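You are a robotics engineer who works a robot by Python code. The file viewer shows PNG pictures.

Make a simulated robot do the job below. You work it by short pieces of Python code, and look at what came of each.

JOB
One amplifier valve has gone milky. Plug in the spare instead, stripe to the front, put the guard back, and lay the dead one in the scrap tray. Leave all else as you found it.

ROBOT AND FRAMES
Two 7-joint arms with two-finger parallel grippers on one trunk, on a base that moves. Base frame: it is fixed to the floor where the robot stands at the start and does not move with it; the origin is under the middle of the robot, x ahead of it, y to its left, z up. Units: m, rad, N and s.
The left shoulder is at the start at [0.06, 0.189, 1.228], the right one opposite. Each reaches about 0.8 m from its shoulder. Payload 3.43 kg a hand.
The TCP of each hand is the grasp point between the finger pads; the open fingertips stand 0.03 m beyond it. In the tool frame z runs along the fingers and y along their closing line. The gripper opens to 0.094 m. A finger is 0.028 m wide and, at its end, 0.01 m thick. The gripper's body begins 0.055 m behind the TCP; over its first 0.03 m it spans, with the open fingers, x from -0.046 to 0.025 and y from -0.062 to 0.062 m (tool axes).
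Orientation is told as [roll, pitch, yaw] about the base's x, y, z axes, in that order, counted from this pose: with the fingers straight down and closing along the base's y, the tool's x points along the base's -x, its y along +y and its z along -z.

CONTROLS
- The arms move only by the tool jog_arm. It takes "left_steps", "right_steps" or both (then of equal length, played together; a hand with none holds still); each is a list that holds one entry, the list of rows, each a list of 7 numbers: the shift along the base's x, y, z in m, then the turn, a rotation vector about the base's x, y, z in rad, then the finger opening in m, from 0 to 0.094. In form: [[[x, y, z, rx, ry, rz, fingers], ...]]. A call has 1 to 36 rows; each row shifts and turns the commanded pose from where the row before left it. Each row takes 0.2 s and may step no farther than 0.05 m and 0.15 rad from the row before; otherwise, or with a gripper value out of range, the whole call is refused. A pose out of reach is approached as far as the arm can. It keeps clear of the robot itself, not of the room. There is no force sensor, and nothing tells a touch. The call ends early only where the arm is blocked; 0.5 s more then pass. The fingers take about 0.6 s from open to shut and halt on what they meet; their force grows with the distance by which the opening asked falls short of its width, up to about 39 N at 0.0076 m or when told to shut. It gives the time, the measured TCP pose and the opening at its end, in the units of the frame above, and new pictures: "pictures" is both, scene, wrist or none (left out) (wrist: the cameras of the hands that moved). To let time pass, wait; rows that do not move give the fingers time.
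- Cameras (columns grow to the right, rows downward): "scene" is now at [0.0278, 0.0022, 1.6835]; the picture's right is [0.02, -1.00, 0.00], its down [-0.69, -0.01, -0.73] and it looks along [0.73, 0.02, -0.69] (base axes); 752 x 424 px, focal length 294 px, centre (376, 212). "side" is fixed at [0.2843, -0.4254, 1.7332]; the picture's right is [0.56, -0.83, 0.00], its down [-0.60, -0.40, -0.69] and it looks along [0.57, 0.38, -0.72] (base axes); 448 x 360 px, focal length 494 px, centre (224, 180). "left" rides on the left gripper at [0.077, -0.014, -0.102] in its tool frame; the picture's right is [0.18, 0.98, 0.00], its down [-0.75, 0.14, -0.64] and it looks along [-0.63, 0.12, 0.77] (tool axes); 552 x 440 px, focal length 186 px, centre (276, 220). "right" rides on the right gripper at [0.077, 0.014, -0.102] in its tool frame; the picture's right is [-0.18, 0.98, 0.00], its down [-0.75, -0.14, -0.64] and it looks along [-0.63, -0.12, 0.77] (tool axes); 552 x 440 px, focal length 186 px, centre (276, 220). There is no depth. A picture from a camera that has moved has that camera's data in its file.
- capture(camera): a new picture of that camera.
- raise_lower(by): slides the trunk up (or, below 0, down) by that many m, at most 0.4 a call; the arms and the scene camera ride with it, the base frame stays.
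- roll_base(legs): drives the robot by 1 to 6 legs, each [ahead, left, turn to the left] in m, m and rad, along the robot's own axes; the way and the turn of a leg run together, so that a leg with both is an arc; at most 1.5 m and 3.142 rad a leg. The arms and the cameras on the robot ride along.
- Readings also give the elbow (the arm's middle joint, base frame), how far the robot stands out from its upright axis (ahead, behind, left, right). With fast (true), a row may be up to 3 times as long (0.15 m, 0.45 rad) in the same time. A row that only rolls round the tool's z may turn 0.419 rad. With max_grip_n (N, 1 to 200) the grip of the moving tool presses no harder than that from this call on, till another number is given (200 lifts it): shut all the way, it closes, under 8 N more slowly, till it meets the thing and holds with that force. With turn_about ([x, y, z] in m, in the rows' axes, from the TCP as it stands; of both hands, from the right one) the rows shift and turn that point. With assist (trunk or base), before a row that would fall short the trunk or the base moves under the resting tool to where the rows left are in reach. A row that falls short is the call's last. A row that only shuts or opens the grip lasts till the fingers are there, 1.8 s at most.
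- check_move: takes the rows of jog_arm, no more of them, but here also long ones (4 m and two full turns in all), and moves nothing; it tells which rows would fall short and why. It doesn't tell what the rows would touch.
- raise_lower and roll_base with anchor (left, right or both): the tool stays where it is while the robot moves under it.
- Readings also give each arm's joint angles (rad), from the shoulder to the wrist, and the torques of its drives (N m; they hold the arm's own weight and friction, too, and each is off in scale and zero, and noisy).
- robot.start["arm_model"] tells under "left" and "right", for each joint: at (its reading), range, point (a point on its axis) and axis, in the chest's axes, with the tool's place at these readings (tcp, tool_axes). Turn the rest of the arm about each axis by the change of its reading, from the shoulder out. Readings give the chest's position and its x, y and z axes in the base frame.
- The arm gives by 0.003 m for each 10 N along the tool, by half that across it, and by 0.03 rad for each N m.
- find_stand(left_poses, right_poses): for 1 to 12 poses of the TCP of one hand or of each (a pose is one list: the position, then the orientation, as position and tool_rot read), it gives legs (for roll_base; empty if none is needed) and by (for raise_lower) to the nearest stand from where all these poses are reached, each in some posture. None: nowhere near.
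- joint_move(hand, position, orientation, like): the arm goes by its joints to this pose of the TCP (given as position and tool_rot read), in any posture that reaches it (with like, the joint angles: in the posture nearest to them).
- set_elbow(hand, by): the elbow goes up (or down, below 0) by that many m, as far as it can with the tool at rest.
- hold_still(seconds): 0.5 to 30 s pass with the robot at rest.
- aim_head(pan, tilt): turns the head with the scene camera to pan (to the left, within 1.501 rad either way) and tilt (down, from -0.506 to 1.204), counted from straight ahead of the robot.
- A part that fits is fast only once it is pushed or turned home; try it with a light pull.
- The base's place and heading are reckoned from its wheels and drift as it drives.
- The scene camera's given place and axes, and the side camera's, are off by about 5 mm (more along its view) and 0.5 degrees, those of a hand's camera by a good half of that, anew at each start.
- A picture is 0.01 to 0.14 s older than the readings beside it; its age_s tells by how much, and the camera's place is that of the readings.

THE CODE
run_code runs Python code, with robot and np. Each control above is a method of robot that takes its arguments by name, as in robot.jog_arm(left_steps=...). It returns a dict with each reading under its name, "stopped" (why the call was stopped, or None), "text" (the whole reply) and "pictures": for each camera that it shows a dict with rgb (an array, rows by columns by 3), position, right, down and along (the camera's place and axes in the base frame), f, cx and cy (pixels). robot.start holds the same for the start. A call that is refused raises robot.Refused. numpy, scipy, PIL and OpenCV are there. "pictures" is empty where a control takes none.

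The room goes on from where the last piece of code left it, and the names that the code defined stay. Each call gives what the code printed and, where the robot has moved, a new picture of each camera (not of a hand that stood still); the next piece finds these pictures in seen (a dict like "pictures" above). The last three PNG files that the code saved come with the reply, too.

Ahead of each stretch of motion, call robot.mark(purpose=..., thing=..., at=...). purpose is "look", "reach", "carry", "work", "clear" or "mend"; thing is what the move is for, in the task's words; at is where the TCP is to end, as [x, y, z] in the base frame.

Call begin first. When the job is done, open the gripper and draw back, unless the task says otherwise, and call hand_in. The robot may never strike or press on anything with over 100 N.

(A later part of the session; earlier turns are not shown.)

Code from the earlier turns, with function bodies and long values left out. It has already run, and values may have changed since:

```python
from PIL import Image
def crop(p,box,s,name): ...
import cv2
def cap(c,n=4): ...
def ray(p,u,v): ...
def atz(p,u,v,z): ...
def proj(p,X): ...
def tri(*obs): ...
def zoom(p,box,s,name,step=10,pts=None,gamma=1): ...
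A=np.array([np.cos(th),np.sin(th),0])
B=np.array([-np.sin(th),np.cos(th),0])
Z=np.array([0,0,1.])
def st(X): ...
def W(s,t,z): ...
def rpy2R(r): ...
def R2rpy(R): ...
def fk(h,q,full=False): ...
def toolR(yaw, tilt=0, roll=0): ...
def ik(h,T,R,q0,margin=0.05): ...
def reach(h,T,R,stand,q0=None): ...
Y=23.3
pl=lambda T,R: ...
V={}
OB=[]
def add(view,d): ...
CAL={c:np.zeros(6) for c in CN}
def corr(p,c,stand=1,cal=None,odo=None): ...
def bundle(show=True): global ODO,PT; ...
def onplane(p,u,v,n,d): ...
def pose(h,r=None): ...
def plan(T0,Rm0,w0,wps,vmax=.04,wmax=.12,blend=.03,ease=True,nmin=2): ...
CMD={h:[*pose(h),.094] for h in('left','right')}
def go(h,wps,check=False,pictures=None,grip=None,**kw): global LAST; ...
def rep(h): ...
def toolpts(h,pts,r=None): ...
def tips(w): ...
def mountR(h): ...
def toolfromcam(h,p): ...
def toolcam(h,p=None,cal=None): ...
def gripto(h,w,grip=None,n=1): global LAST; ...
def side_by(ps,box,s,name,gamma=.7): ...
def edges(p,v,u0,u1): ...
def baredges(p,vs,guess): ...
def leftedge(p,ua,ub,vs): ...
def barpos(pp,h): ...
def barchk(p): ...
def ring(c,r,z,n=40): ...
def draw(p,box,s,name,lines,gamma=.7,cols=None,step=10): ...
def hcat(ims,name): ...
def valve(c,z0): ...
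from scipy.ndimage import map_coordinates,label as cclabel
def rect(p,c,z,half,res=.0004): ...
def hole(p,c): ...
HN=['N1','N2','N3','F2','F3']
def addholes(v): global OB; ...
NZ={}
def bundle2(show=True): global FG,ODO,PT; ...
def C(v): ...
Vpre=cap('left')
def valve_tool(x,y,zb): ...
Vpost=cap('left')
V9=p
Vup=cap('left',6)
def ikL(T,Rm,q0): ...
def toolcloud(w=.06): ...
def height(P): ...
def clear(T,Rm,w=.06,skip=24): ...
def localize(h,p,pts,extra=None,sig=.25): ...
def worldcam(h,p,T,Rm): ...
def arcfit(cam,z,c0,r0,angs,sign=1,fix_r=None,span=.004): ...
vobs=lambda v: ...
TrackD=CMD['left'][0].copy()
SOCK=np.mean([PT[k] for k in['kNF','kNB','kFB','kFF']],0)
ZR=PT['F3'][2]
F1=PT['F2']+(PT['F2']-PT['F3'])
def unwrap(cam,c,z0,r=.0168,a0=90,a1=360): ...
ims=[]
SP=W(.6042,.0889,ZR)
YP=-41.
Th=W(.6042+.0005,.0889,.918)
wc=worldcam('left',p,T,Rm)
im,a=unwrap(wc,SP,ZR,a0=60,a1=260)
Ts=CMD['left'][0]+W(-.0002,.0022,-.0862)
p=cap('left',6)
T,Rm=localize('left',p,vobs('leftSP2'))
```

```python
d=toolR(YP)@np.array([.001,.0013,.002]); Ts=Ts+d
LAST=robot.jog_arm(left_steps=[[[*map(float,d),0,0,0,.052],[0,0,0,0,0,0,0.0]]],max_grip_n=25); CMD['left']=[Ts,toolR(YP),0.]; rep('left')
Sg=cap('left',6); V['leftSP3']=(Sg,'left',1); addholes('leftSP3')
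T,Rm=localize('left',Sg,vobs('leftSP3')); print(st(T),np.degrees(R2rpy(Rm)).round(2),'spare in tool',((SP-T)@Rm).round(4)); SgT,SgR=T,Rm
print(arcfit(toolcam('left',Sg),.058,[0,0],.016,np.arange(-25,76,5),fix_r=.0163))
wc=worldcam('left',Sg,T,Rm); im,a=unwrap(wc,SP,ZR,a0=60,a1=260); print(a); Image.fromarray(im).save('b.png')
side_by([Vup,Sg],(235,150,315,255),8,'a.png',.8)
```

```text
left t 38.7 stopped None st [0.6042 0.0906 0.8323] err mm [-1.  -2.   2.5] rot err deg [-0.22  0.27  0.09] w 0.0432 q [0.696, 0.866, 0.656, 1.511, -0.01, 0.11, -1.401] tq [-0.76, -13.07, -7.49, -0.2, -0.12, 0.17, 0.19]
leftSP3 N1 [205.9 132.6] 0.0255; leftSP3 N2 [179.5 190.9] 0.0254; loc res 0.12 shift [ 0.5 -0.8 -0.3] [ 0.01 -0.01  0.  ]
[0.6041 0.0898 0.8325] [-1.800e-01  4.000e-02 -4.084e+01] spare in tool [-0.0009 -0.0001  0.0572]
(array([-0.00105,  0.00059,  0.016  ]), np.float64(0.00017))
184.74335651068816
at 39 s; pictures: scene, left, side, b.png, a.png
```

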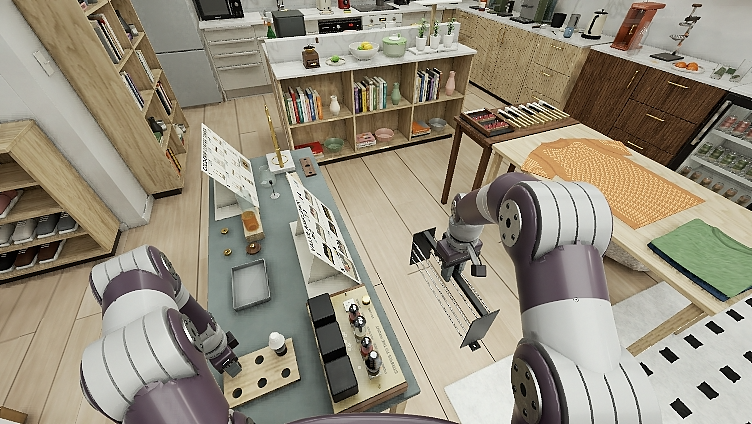

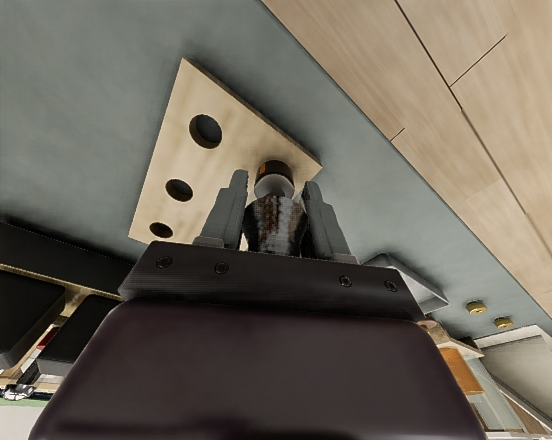

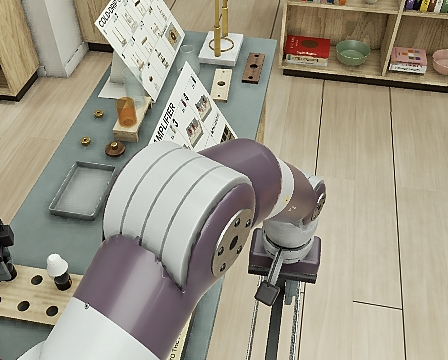

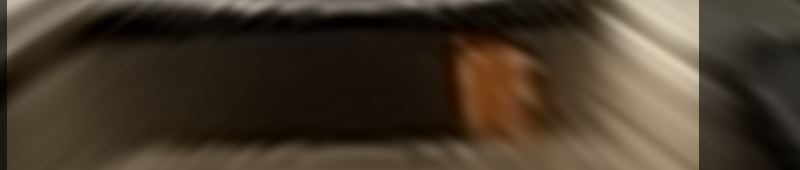

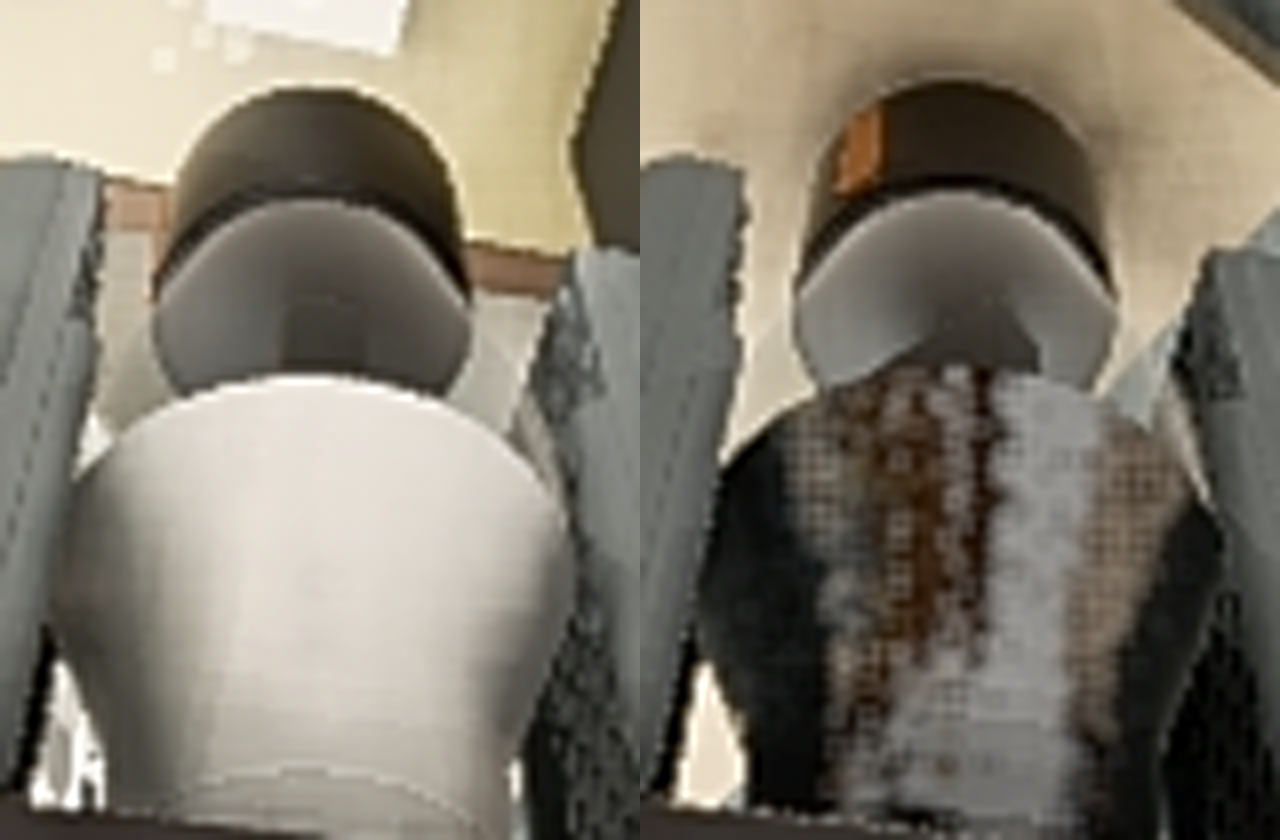

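```python
YI=66.4; Tseat=W(.643,-.2747,.8835)
wps=[(Ts+.07*Z,toolR(YP),0),(W(.61,0.0,.985),toolR(-5),0),(W(.637,-.24,.995),toolR(YI-6),0),(Tseat+.088*Z,toolR(YI),0)]
go('left',wps,check=True,vmax=.035,blend=.025)
robot.mark(purpose="carry",thing="spare valve",at=list(map(float,Tseat)))
go('left',wps,vmax=.035,blend=.025)
Hv=cap('left',8); Hr=cap('right',8)
print(arcfit(toolcam('left',Hv),.058,[0,0],.016,np.arange(-25,76,5),fix_r=.0163))
zoom(Hv,(235,105,320,205),12,'a.png',gamma=1)
zoom(Hr,(375,150,470,240),11,'b.png',gamma=.7)
```

```text
20 rows every row is in reach
left t 43.3 stopped None st [ 0.6399 -0.2743  0.9728] err mm [-3.1  0.4  1.3] rot err deg [-0.15 -0.06 -0.11] w 0.0432 q [-0.223, 0.744, 0.396, 1.384, 0.003, 0.613, 1.374] tq [0.18, -14.22, -10.32, -3.01, -0.11, 0.15, 0.18]
(array([-0.00131,  0.00043,  0.016  ]), np.float64(0.00038))
at 43 s; pictures: scene, left, side, a.png, b.png
```

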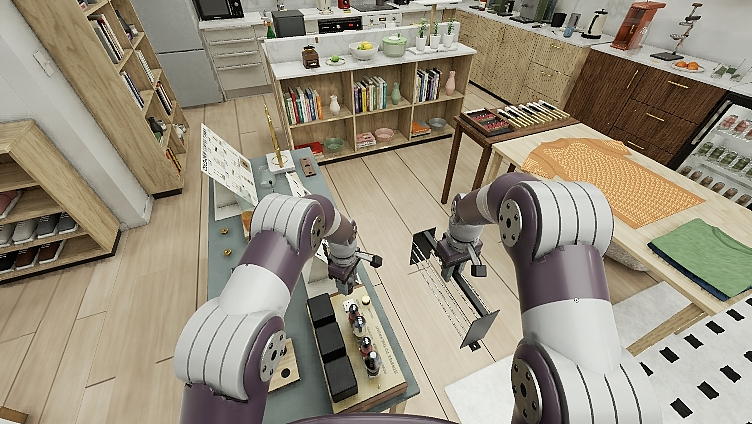

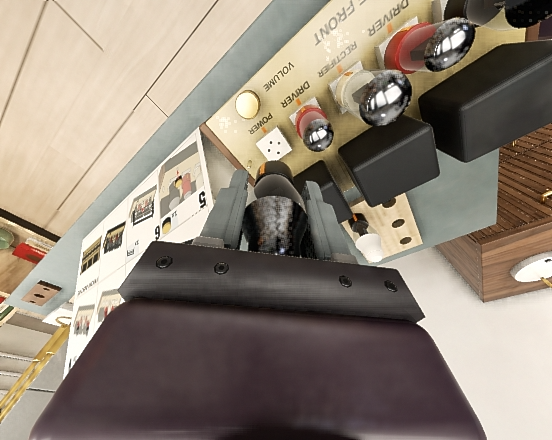

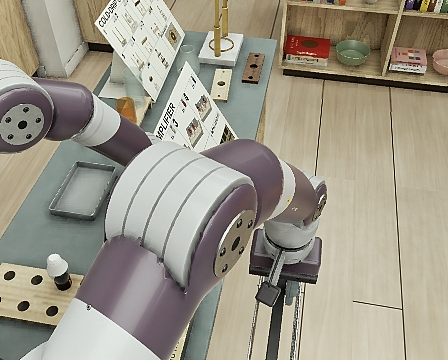

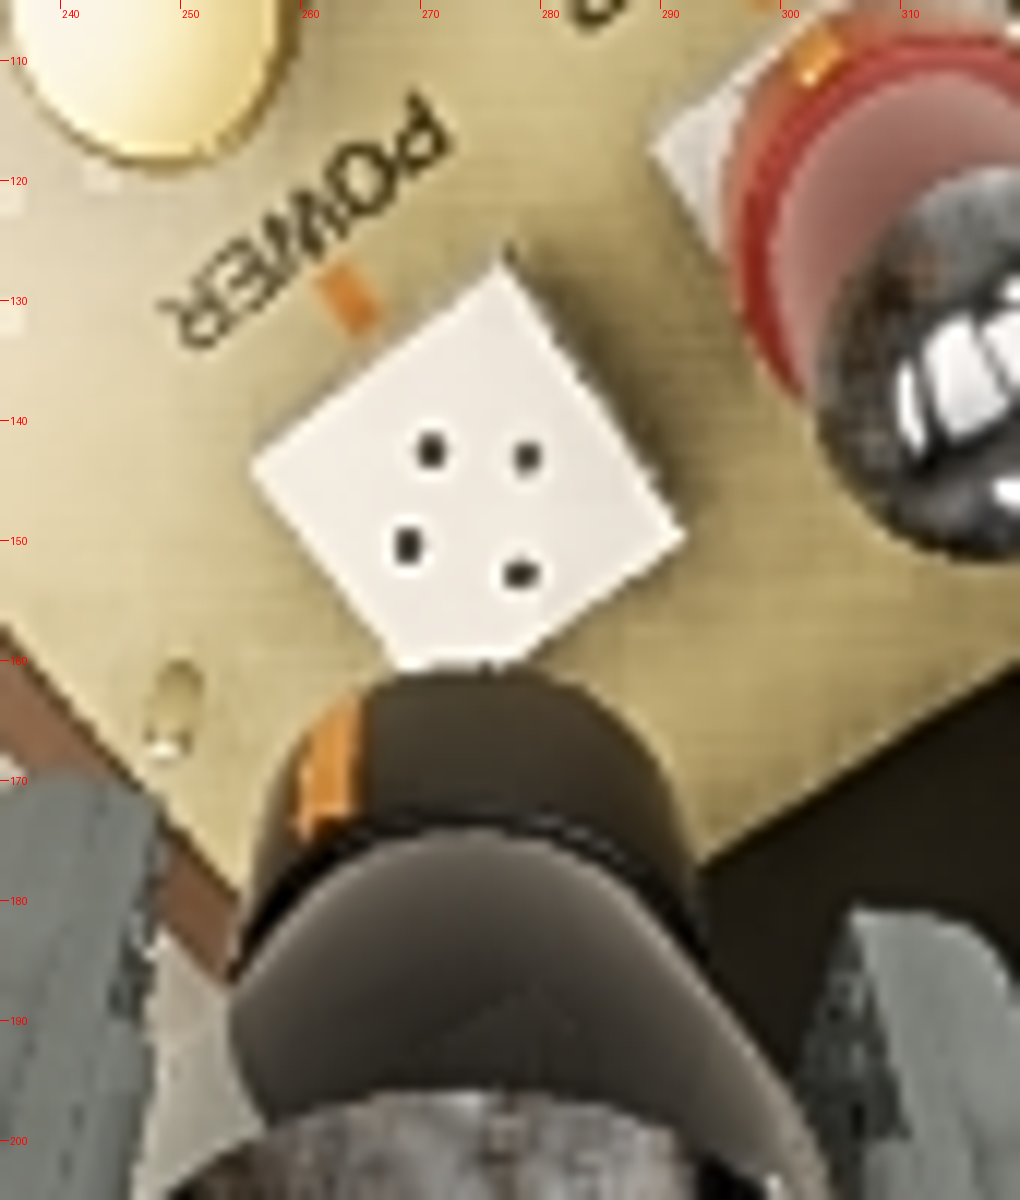

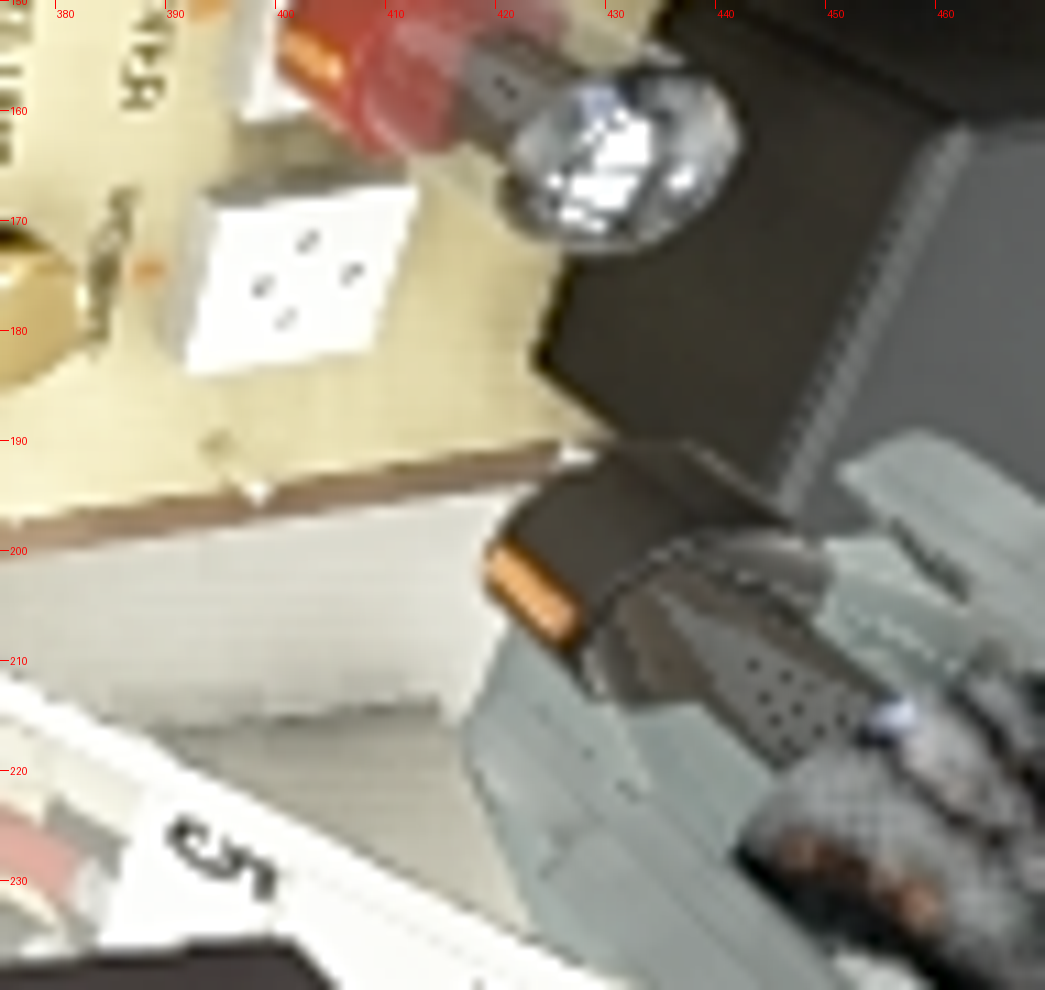

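```python
def blob(p,u,v,r=3):
    g=p['rgb'].astype(float).mean(2)
    for _ in range(3):
        u0,v0=int(u),int(v); w=g[v0-r:v0+r+1,u0-r:u0+r+1]; w=np.clip(np.percentile(w,70)-w-12,0,None)
        yy,xx=np.mgrid[v0-r:v0+r+1,u0-r:u0+r+1]; u,v=(w*(xx+.5)).sum()/w.sum(),(w*(yy+.5)).sum()/w.sum()
    return round(float(u),2),round(float(v),2)
hv={k:blob(Hv,*uv) for k,uv in dict(hF=(270.9,142.5),hN=(278.9,143),hA=(269,150.4),hB=(278.3,152.7)).items()}
hu={k:blob(Vup,*uv) for k,uv in dict(hN=(275.6,136.3),hF=(269.8,141.5),hB=(281.5,143.8),hA=(273.4,148.3)).items()}
print(hv,hu)
OB=[o for o in OB if not(o[1]=='leftup' and o[0] in hu)]; add('leftup',hu)
V['leftH']=(Hv,'left',1); add('leftH',hv); add('leftH',dict(kNF=(276.7,126.2),kFF=(255.6,143.7),kNB=(292.3,149.7)))
bundle2(False); SOCK=np.mean([PT[k] for k in['kNF','kNB','kFB','kFF']],0); print('SOCK',st(SOCK),{k:(st(PT[k]-SOCK)*1000).round(1).tolist() for k in PT if k[0] in'hk'}); print(CAL['left'].round(4))
T,Rm=localize('left',Hv,vobs('leftH')); HT,HR=T,Rm; print(st(T),np.degrees(R2rpy(Rm)).round(2))
for nm,pp,ang in[('dead',Vup,np.arange(-75,76,5)),('dead seated',Vpost,np.arange(-75,-10,5)),('spare rack',Sg,np.r_[-75:-60:3,-25:76:5]),('spare',Hv,np.r_[-78:-60:3,-25:76:5])]:
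    print(nm,arcfit(toolcam('left',pp),.0575,[-.001,0],.0163,ang,fix_r=.0165,span=.002),'top ring',arcfit(toolcam('left',pp),.0575-.0235,[-.001,0],.0155,np.arange(-60,61,5),sign=-1,fix_r=.0155,span=.002))
wc=worldcam('left',Hv,T,Rm); vb=T+Rm@[-.001,.0004,.0572]
print('valve base - socket mm',st(vb-SOCK)*1000)
ims=[]
im,a=unwrap(wc,vb,vb[2],a0=200,a1=350); ims.append(im); print('stripe left cam',a)
rc=corr(Hr,'right',1,CAL['right']+NZ['rightup']); x,e=arcfit(rc,vb[2],vb,.0165,np.arange(-170,-95,5)+0.,fix_r=.0165,span=.003); print('right cam base',st([x[0],x[1],0]),st(vb),e)
im,a=unwrap(rc,vb,vb[2],a0=200,a1=350); ims.append(im); print('stripe right cam',a)
Tu,Ru=localize('left',Vup,vobs('leftup')); vd=Tu+Ru@[-.0015,.0002,.058]
im,a=unwrap(C('rightup'),vd,vd[2],a0=200,a1=350); ims.append(im); print('dead stripe right cam',a)
im,a=unwrap(C('right3'),SOCK,SOCK[2],a0=200,a1=350); ims.append(im); print('dead seated right cam',a)
Image.fromarray(np.vstack(ims)).resize((1200,1360),Image.BICUBIC).save('a.png')
```

```text
{'hF': (270.98, 142.59), 'hN': (278.96, 143.19), 'hA': (269.06, 150.5), 'hB': (278.43, 152.89)} {'hN': (275.66, 136.35), 'hF': (269.9, 141.59), 'hB': (281.62, 143.87), 'hA': (273.48, 148.37)}
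SOCK [ 0.6433 -0.2743  0.8263] {'hA': [8.0, -0.1, 0.0], 'hB': [0.0, 9.8, 0.0], 'hF': [-0.0, -6.4, 0.0], 'hN': [-7.9, 0.1, 0.0], 'kFB': [17.2, 17.1, 0.0], 'kFF': [16.8, -17.0, 0.0], 'kNB': [-16.7, 17.1, 0.0], 'kNF': [-17.3, -17.2, -0.1], 'knob': [-3.6, -55.3, 5.4]}
[ 0.0009 -0.0021  0.0012 -0.0019  0.0007  0.0024]
loc res 0.21 shift [-0.5  0.8 -0.3] [ 0.01  0.02 -0.01]
[ 0.6409 -0.2759  0.9716] [-0.1   0.08 66.26]
dead (array([-0.00198,  0.00041,  0.0163 ]), np.float64(8e-05)) top ring (array([-0.00272,  0.0004 ,  0.0155 ]), np.float64(0.0001))
dead seated (array([-0.00181,  0.00057,  0.0163 ]), np.float64(0.0004)) top ring (array([-0.00292,  0.00039,  0.0155 ]), np.float64(0.00012))
spare rack (array([-0.00121,  0.00038,  0.0163 ]), np.float64(0.00016)) top ring (array([-0.00199,  0.00049,  0.0155 ]), np.float64(0.00013))
spare (array([-0.00152,  0.00035,  0.0163 ]), np.float64(0.00019)) top ring (array([-0.00213,  0.00045,  0.0155 ]), np.float64(0.00013))
valve base - socket mm [-1.9 -0.7 88.1]
stripe left cam 293.89303317778104
right cam base [ 0.6411 -0.2712  0.    ] [ 0.6413 -0.275   0.9144] 0.00083
stripe right cam 299.59526796788293
loc res 0.36 shift [-0.  -0.2 -0.1] [-0.03 -0.04 -0.02]
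dead stripe right cam 294.15759751668867
dead seated right cam 291.7089135565237
at 43 s; pictures: a.png
```

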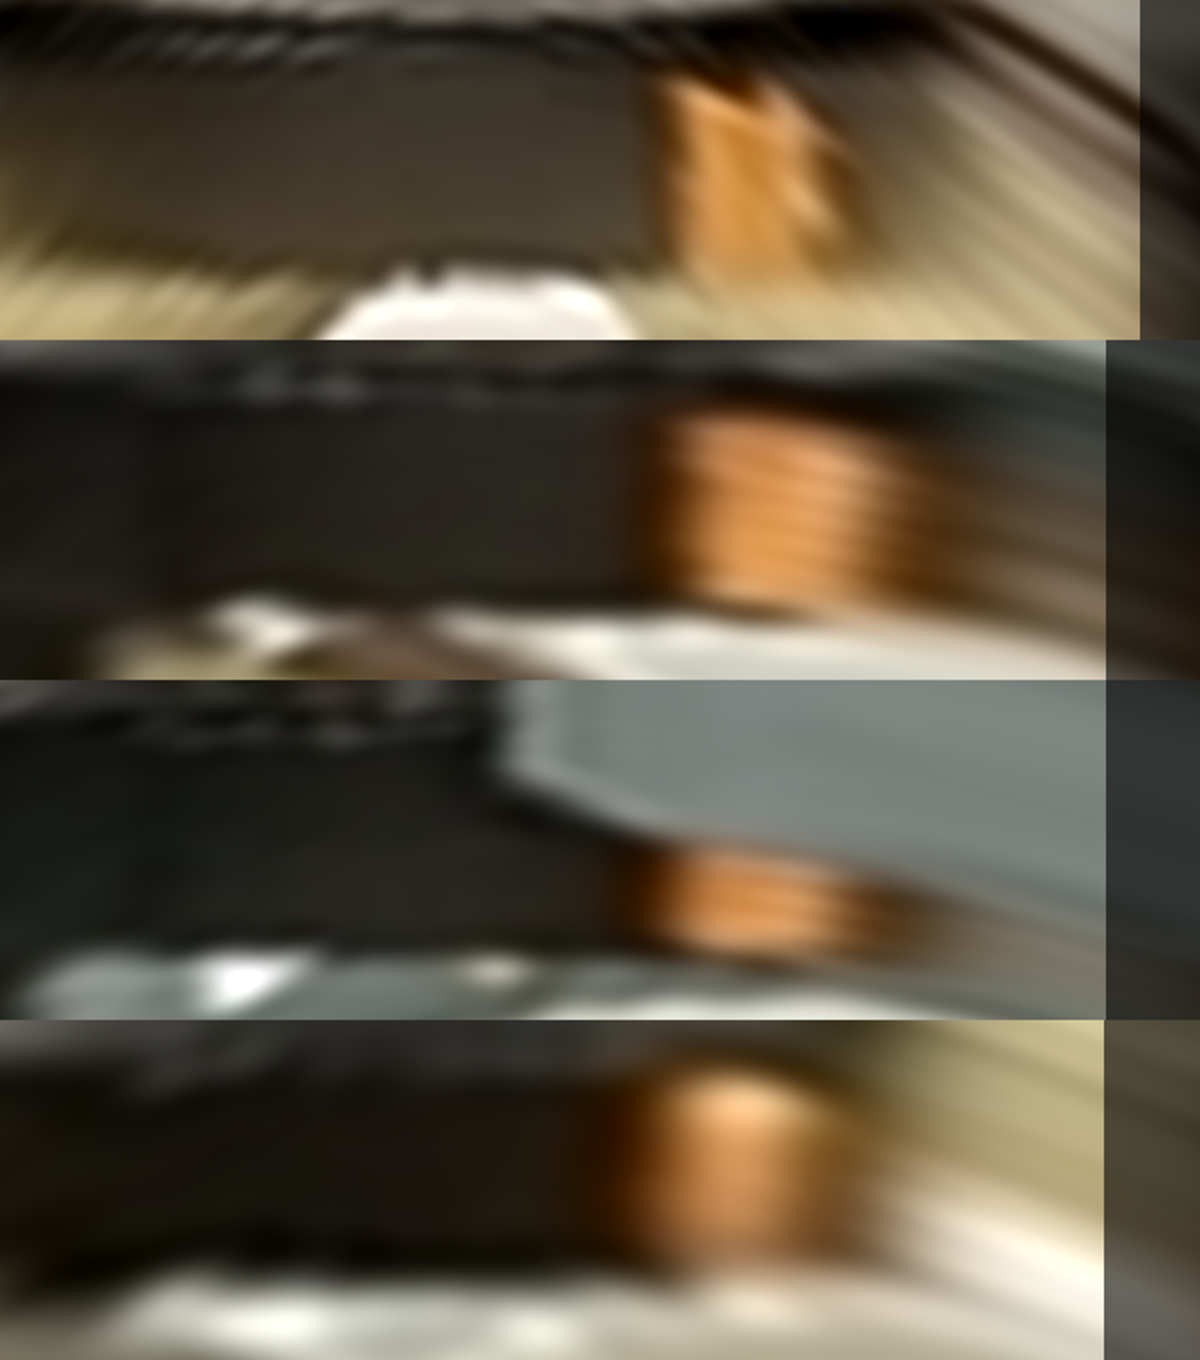

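```python
YI=65.9
VB=np.array([-.0013,.0003,.0572])
HW=worldcam('left',Hv,HT,HR)
ZC=.8165
def rectg(cam,c,hs,ht,res=.0002):
    gs=np.arange(-hs,hs+res/2,res);gt=np.arange(-ht,ht+res/2,res); X=c+gs[:,None,None]*A+gt[None,:,None]*B; uv=proj(cam,X)
    g=cam['rgb'][...,2].astype(np.float32)*.5+cam['rgb'][...,1].astype(np.float32)*.5
    im=map_coordinates(g,[uv[...,1]-.5,uv[...,0]-.5],order=3).astype(np.float32)
    return cv2.GaussianBlur(im,(0,0),2.5)-cv2.GaussianBlur(im,(0,0),12)
def track(ref,cam,c,hs,ht,m=.004):
    a=rectg(ref,c,hs,ht); b=rectg(cam,c,hs+m,ht+m); r_=cv2.matchTemplate(b,a,cv2.TM_CCOEFF_NORMED); i,j=np.unravel_index(r_.argmax(),r_.shape)
    d=(np.array([i,j])-(np.array(r_.shape)-1)/2)*.0002; return proj(cam,c+d[0]*A+d[1]*B),d*1000,float(r_.max())
PAT={'pPOW':(W(.643,-.306,ZC),.017,.006),'pDRV':(W(.5905,-.306,ZC),.017,.006),'pVOL':(W(.595,-.331,ZC),.02,.006),'pREC':(W(.539,-.306,ZC),.02,.006),'pCOR':(PT['kNF']+W(.002,.002,0),.005,.005)}
for k in PAT: PT[k]=PAT[k][0]
def loc_amp(p,names=None):
    T0,R0_=toolfromcam('left',p); cam=worldcam('left',p,T0,R0_); pts={}
    for k,(c,hs,ht) in PAT.items():
        if names and k not in names: continue
        uv,d,q=track(HW,cam,c,hs,ht); print(k,d.round(1),round(q,2),end='; ')
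        if q>.7: pts[k]=uv
    T,Rm=localize('left',p,pts); vb=T+Rm@VB
    print('base-socket mm',(st(vb-SOCK)*1000).round(1),'rpy',np.degrees(R2rpy(Rm)).round(2),'ring',arcfit(toolcam('left',p),.0575-.0235,[-.001,0],.0155,np.arange(-60,61,5),sign=-1,fix_r=.0155,span=.004)[0][:2]*1000)
    return T,Rm,vb
robot.mark(purpose="work",thing="spare valve",at=list(map(float,Tseat)))
T1=CMD['left'][0]+W(.0017,.0008,-.066)
go('left',[(T1,toolR(YI),0)],vmax=.022)
p=cap('left',8); T,Rm,vb=loc_amp(p)
draw(worldcam('left',p,T,Rm),(215,95,335,205),9,'a.png',[np.array([PT[k] for k in['kNF','kNB','kFB','kFF','kNF']]),ring(vb,.0165,vb[2])],gamma=1)
pr=cap('right',8); zoom(pr,(380,155,440,205),16,'b.png',gamma=.8)
```

```text
left t 44.7 stopped None st [ 0.644  -0.2753  0.9068] err mm [-0.7 -1.4  1.3] rot err deg [-0.15 -0.06  0.39] w 0.0432 q [-0.218, 0.911, 0.421, 1.283, 0.005, 0.524, 1.368] tq [-0.18, -16.15, -9.85, -2.33, -0.17, -0.07, 0.2]
pPOW [ 1.  -0.8] 0.89; pDRV [ 0.8 -0.8] 0.93; pVOL [ 0.8 -0.8] 0.94; pREC [ 0.6 -0.8] 0.84; pCOR [ 1.2 -0.8] 0.95; loc res 0.25 shift [-0.9  0.9 -0.7] [0.02 0.   0.  ]
base-socket mm [ 2.   0.  22.8] rpy [-4.00e-02  5.00e-02  6.62e+01] ring [-2.11  0.46]
at 45 s; pictures: scene, left, side, a.png, b.png
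```

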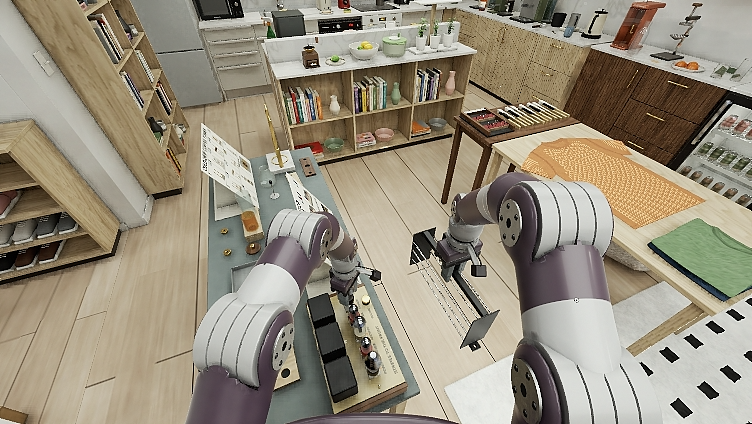

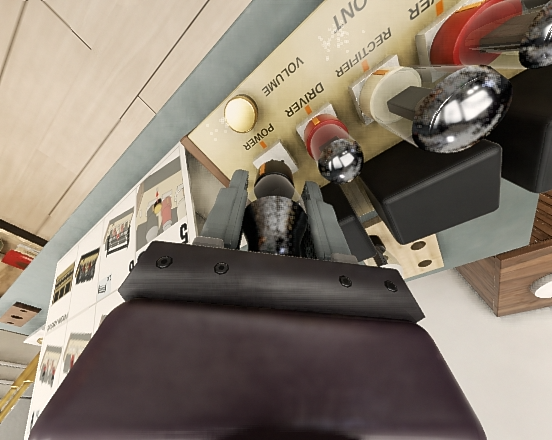

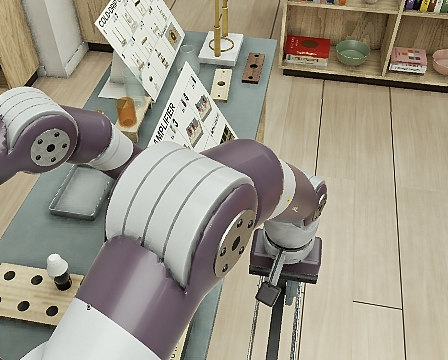

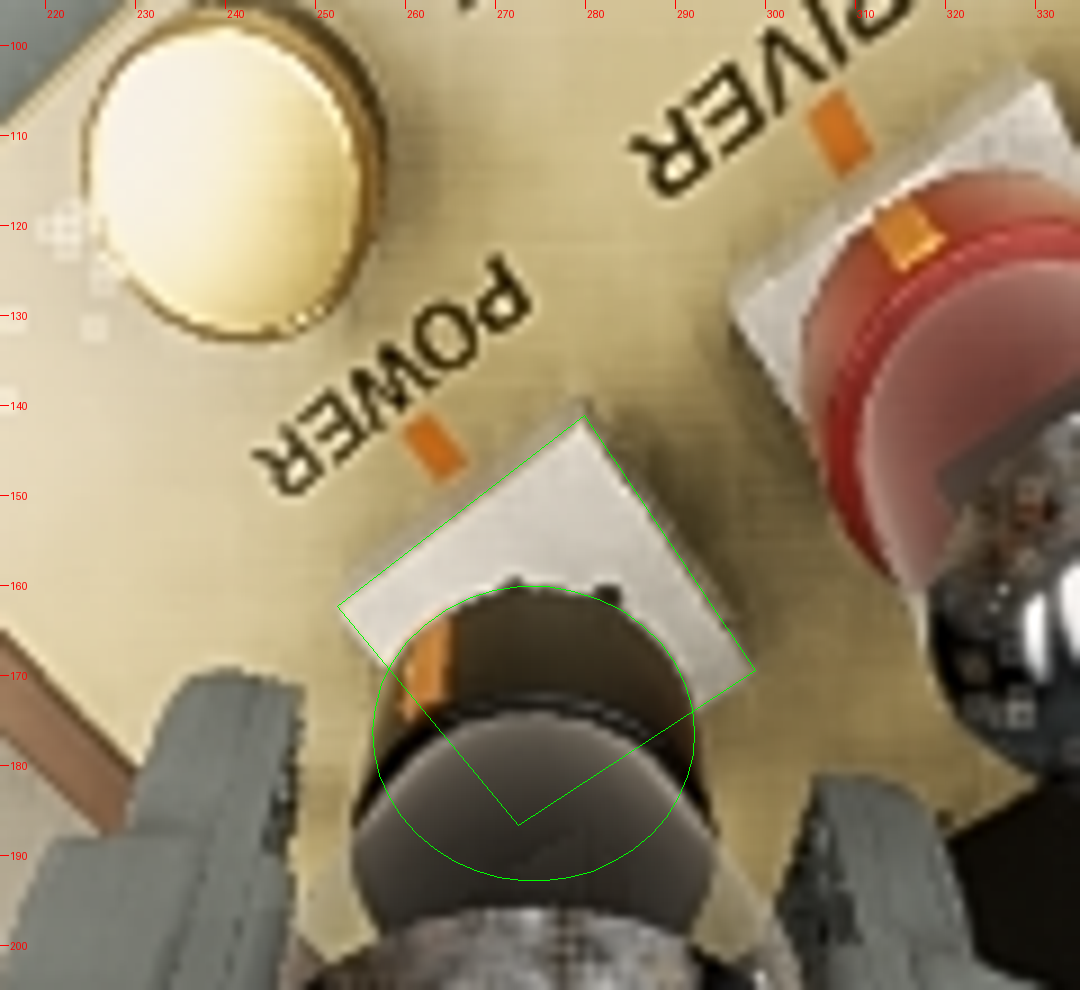

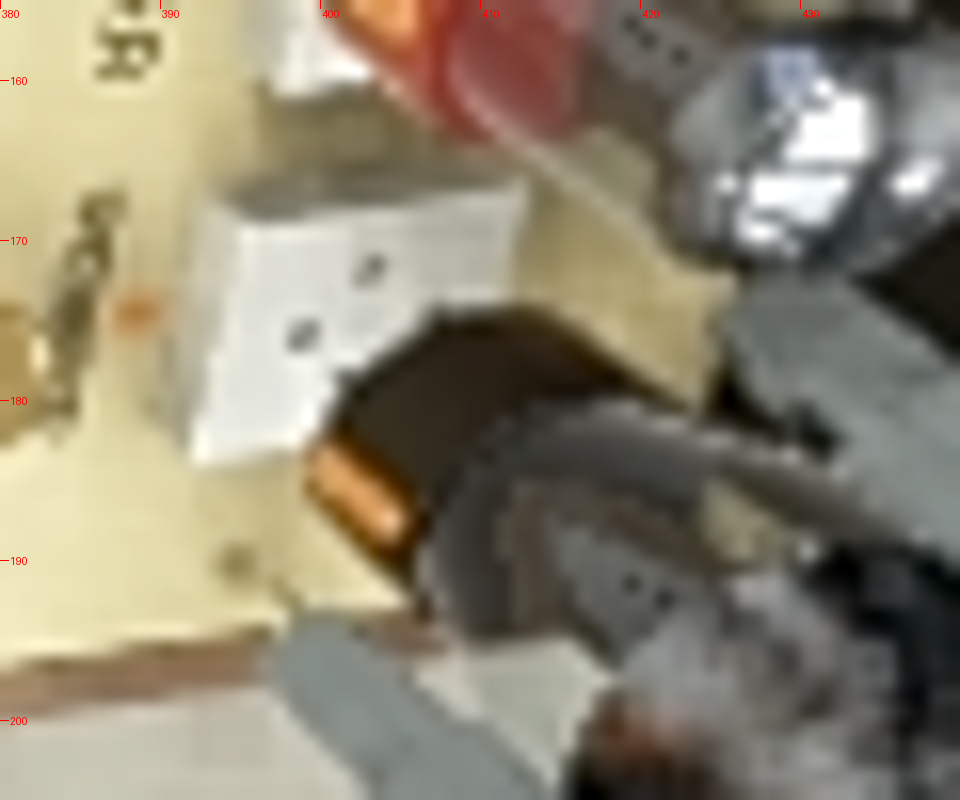

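```python
T1=CMD['left'][0]+W(-.0019,0,-.0075)
go('left',[(T1,toolR(YI),0)],vmax=.01)
p=cap('left',8); T,Rm,vb=loc_amp(p)
draw(worldcam('left',p,T,Rm),(235,125,315,205),11,'a.png',[np.array([PT[k] for k in['kNF','kNB','kFB','kFF','kNF']]),ring(vb,.0165,vb[2])],gamma=1)
```

```text
left t 45.8 stopped None st [ 0.6428 -0.2741  0.8997] err mm [-0.  -0.2  1.7] rot err deg [-0.15 -0.06  0.33] w 0.0432 q [-0.22, 0.923, 0.428, 1.279, 0.005, 0.506, 1.368] tq [-0.22, -15.59, -10.22, -2.31, -0.15, 0.14, 0.17]
pPOW [-0.8 -1. ] 0.9; pDRV [-0.4 -1. ] 0.93; pVOL [-0.6 -0.8] 0.94; pREC [-0.4 -1. ] 0.84; pCOR [-0.6 -1.2] 0.97; loc res 0.14 shift [0.5 0.9 0.6] [ 0.02 -0.01  0.01]
base-socket mm [-0.1  0.8 15.1] rpy [-0.11  0.12 66.23] ring [-2.1   0.44]
at 46 s; pictures: scene, left, side, a.png
```

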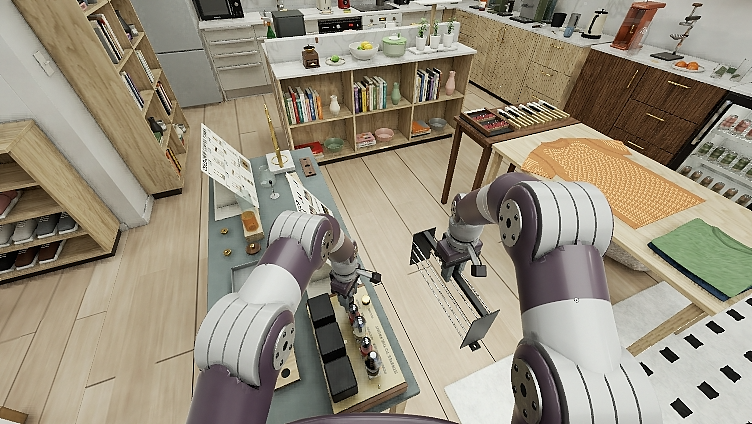

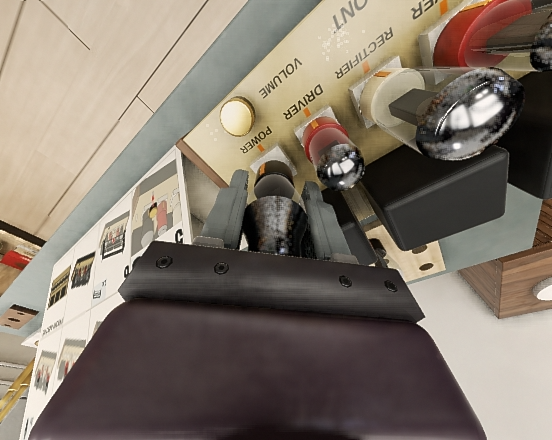

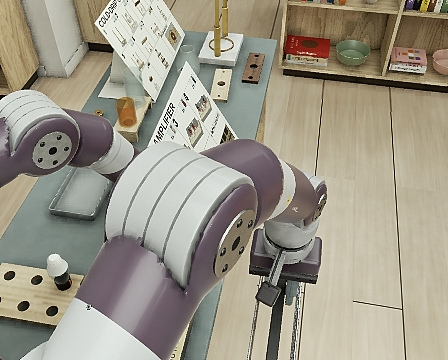

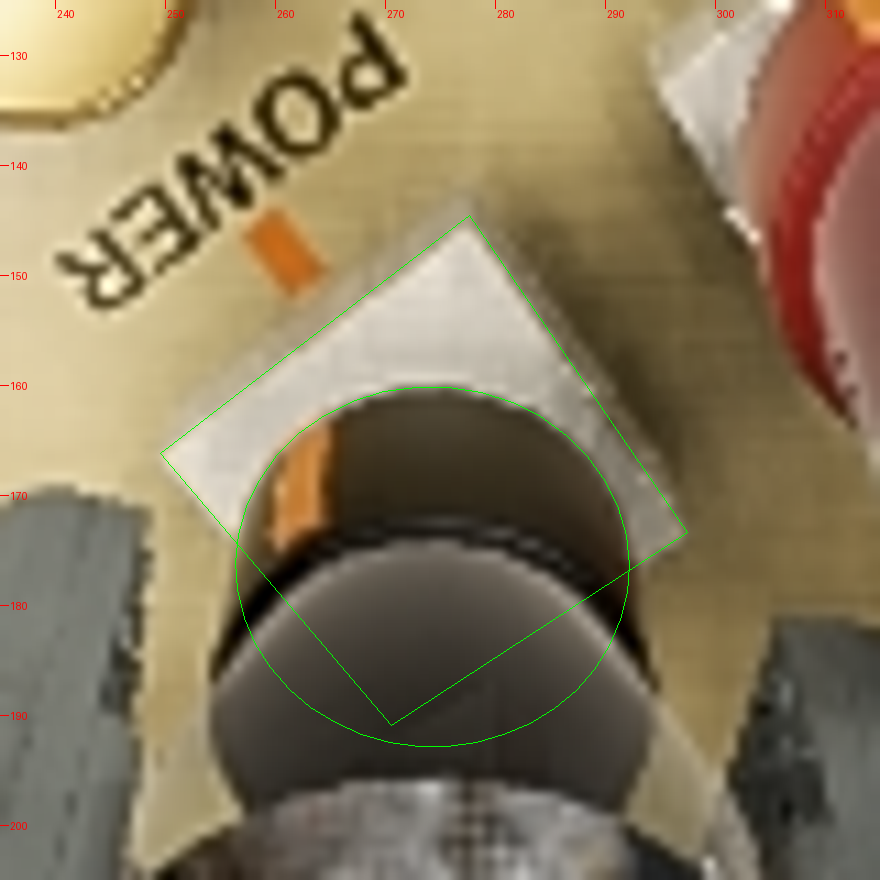

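```python
T1=CMD['left'][0]+W(0,-.0006,-.009)
go('left',[(T1-W(0,0,-.007),toolR(YI),0),(T1,toolR(YI),0)],vmax=.004,blend=.001)
p=cap('left',8); T,Rm,vb=loc_amp(p)
draw(worldcam('left',p,T,Rm),(235,125,315,255),8,'a.png',[np.array([PT[k] for k in['kNF','kNB','kFB','kFF','kNF']]),ring(vb,.0165,vb[2])],gamma=1)
```

```text
left t 46.8 stopped None st [ 0.6415 -0.2751  0.8947] err mm [-1.3 -0.6  5.7] rot err deg [0.13 0.01 0.39] w 0.0432 q [-0.227, 0.944, 0.422, 1.26, -0.005, 0.513, 1.384] tq [-1.2, -10.09, -7.19, -1.8, 0.03, -0.7, 0.2]
pPOW [-1.2 -0.6] 0.9; pDRV [-1.2 -0.4] 0.93; pVOL [-1.2 -0.4] 0.95; pREC [-1.2 -0.4] 0.84; pCOR [-0.8 -0.8] 0.94; loc res 0.42 shift [ 1.   0.6 -0.1] [ 0.02 -0.04  0.07]
base-socket mm [-0.5 -1.  11.5] rpy [-4.000e-02 -1.200e-01  6.634e+01] ring [-2.1   0.43]
at 47 s; pictures: scene, left, side, a.png
```

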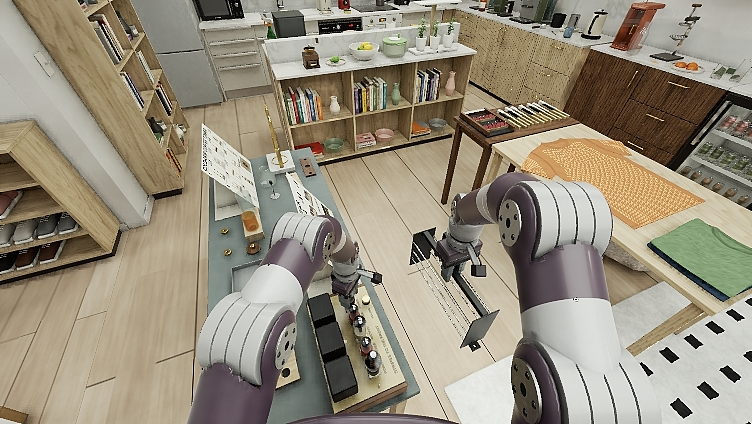

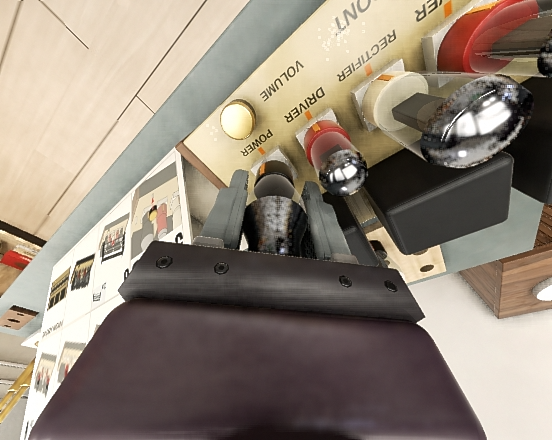

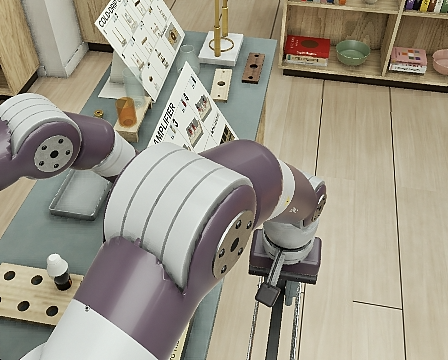

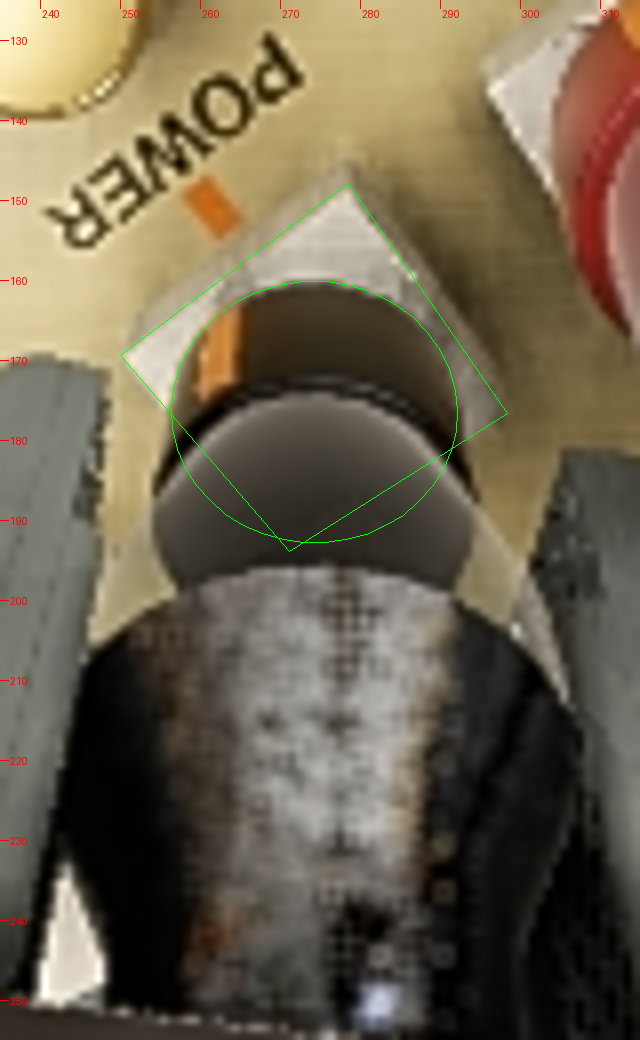

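```python
T0=CMD['left'][0].copy()
go('left',[(T0+.0032*Z,toolR(YI),0),(T0+W(.0005,.001,.0032),toolR(YI),0)],vmax=.002,blend=.0003,ease=False)
p=cap('left',8); T,Rm,vb=loc_amp(p)
draw(worldcam('left',p,T,Rm),(235,125,315,205),11,'a.png',[np.array([PT[k] for k in['kNF','kNB','kFB','kFF','kNF']]),ring(vb,.0165,vb[2])],gamma=1)
```

```text
left t 47.6 stopped None st [ 0.642  -0.2749  0.8948] err mm [-1.3 -1.4  2.6] rot err deg [-0.1   0.05  0.28] w 0.0432 q [-0.223, 0.941, 0.424, 1.264, 0.003, 0.511, 1.374] tq [0.17, -13.09, -8.85, -1.83, -0.02, -0.3, 0.16]
pPOW [-1. -2.] 0.89; pDRV [-0.8 -1.8] 0.93; pVOL [-0.8 -1.6] 0.94; pREC [-0.4 -1.8] 0.83; pCOR [-0.8 -2.2] 0.93; loc res 0.23 shift [0.7 1.7 1. ] [ 0.02 -0.01  0.05]
base-socket mm [-0.2 -1.  11.8] rpy [-1.100e-01 -4.000e-02  6.617e+01] ring [-2.1   0.44]
at 48 s; pictures: scene, side, a.png
```

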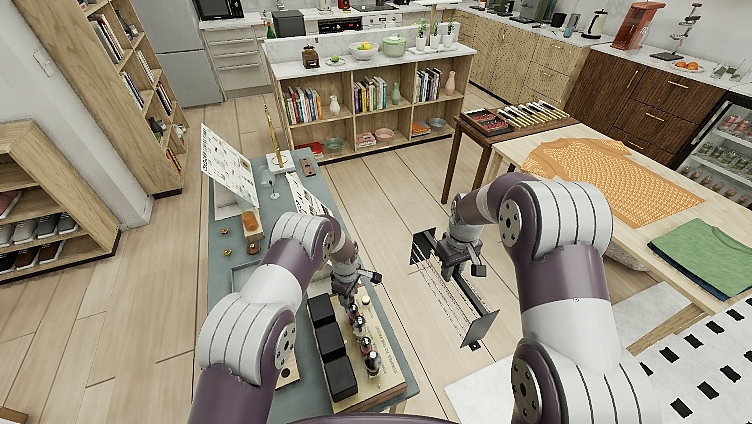

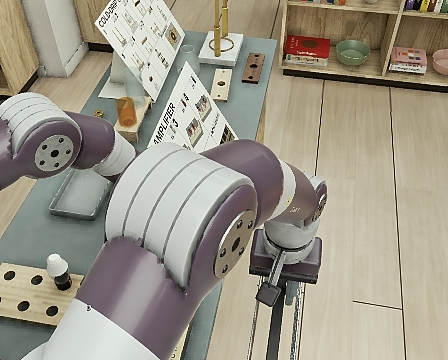

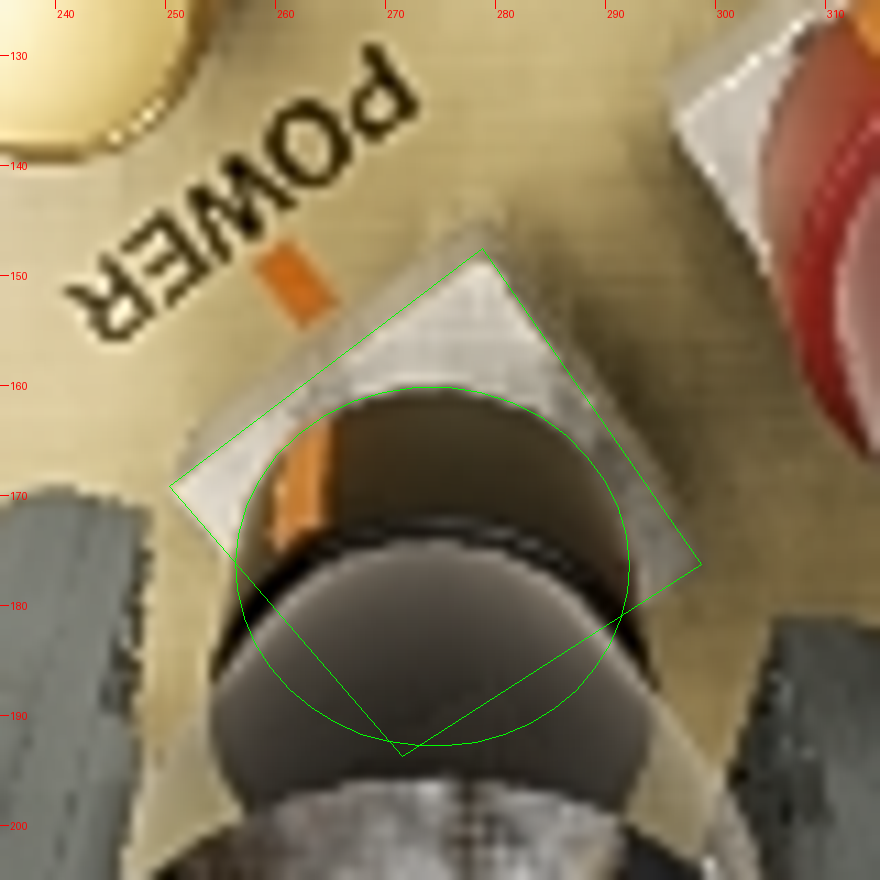

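```python
pNow,TNow,RNow=p,T,Rm
HWkeep=HW
UW=worldcam('left',Vup,*localize('left',Vup,vobs('leftup')))
for nm,pp in[('Vpre',Vpre),('Vpost',Vpost),('V9',V9)]:
    T0_,R0_=toolfromcam('left',pp); cam=worldcam('left',pp,T0_,R0_); pts={}
    for k in['pPOW','pDRV','pVOL','pCOR','pREC']:
        c,hs,ht=PAT[k]
        if k=='pPOW': c=c-.010*A; hs=.007; PT['pPOWh']=c; kk='pPOWh'
        else: kk=k
        uv,d,q=track(UW,cam,c,hs,ht); print(k,d.round(1),round(q,2),end='; ')
        if q>.75: pts[kk]=uv
    T,Rm=localize('left',pp,pts); so=(SOCK-T)@Rm
    print(nm,'socket in tool',(so*1000).round(2),'top ring',arcfit(toolcam('left',pp),.0575-.0235,[-.001,0],.0155,np.arange(-60,61,5),sign=-1,fix_r=.0155,span=.003)[0][:2]*1000)
print('now socket in tool',(((SOCK-TNow)@RNow)*1000).round(2))
for k in PAT: print(k,track(HW,UW,*PAT[k])[1:],end='; ')
# valve tilt in the grip: rings at three heights, dead against spare
for nm,pp in[('dead',Vup),('spare rack',Sg),('spare now',pNow)]:
    tcx=toolcam('left',pp)
    print('\n',nm,arcfit(tcx,.0575,[-.001,0],.0163,np.r_[-78:-60:3,-25:76:5],fix_r=.0165,span=.002)[0]*1000,arcfit(tcx,.034,[-.001,0],.0155,np.arange(-60,61,5),sign=-1,span=.003)[0]*1000)
a=cv2.resize(Vup['rgb'][150:255,235:315],None,fx=8,fy=8,interpolation=cv2.INTER_CUBIC);b=cv2.resize(pNow['rgb'][150:255,235:315],None,fx=8,fy=8,interpolation=cv2.INTER_CUBIC)
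Image.fromarray(np.hstack([a,b,(a//2+b//2)])).save('a.png')
```

```text
loc res 0.36 shift [-0.  -0.2 -0.1] [-0.03 -0.04 -0.02]
pPOW [-0.2 -0.2] 0.84; pDRV [ 0.2 -0.2] 0.89; pVOL [0.2 0. ] 0.88; pCOR [ 0.6 -2.2] 0.51; pREC [ 0.6 -0.2] 0.19; loc res 0.17 shift [-0.3  0.2  0.8] [-0.    0.   -0.01]
Vpre socket in tool [-2.54  1.8  58.79] top ring [-2.96  1.68]
pPOW [0.2 0.8] 0.79; pDRV [0.  0.6] 0.9; pVOL [0.2 0.6] 0.88; pCOR [ 0.6 -3.2] 0.68; pREC [-0.2  0.6] 0.17; loc res 0.16 shift [-0.  -0.7 -0.2] [-0.01 -0.   -0.03]
Vpost socket in tool [-2.52  0.37 59.87] top ring [-2.93  0.37]
pPOW [-0.8  0.8] 0.79; pDRV [-0.6  0.6] 0.9; pVOL [-0.4  0.8] 0.89; pCOR [-0.6  0.2] 0.78; pREC [-0.2  0.6] 0.23; loc res 0.34 shift [ 0.3 -0.5  0.9] [-0.03 -0.01  0.  ]
V9 socket in tool [-2.47  0.29 68.2 ] top ring [-2.86  0.32]
now socket in tool [-2.12  0.99 69.03]
pPOW (array([-0.4,  0.2]), 0.8772084712982178); pDRV (array([-0.6,  0.2]), 0.9340130686759949); pVOL (array([-0.6,  0.2]), 0.8886967301368713); pREC (array([-0.6,  0.4]), 0.5767632722854614); pCOR (array([0., 0.]), 0.9309312701225281); 
 dead [-2.    0.43 16.3 ] [-2.2   0.37 15.05]

 spare rack [-1.21  0.35 16.3 ] [-1.5   0.48 15.09]

 spare now [-1.47  0.28 16.3 ] [-1.97  0.42 15.38]
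at 48 s; pictures: a.png
```

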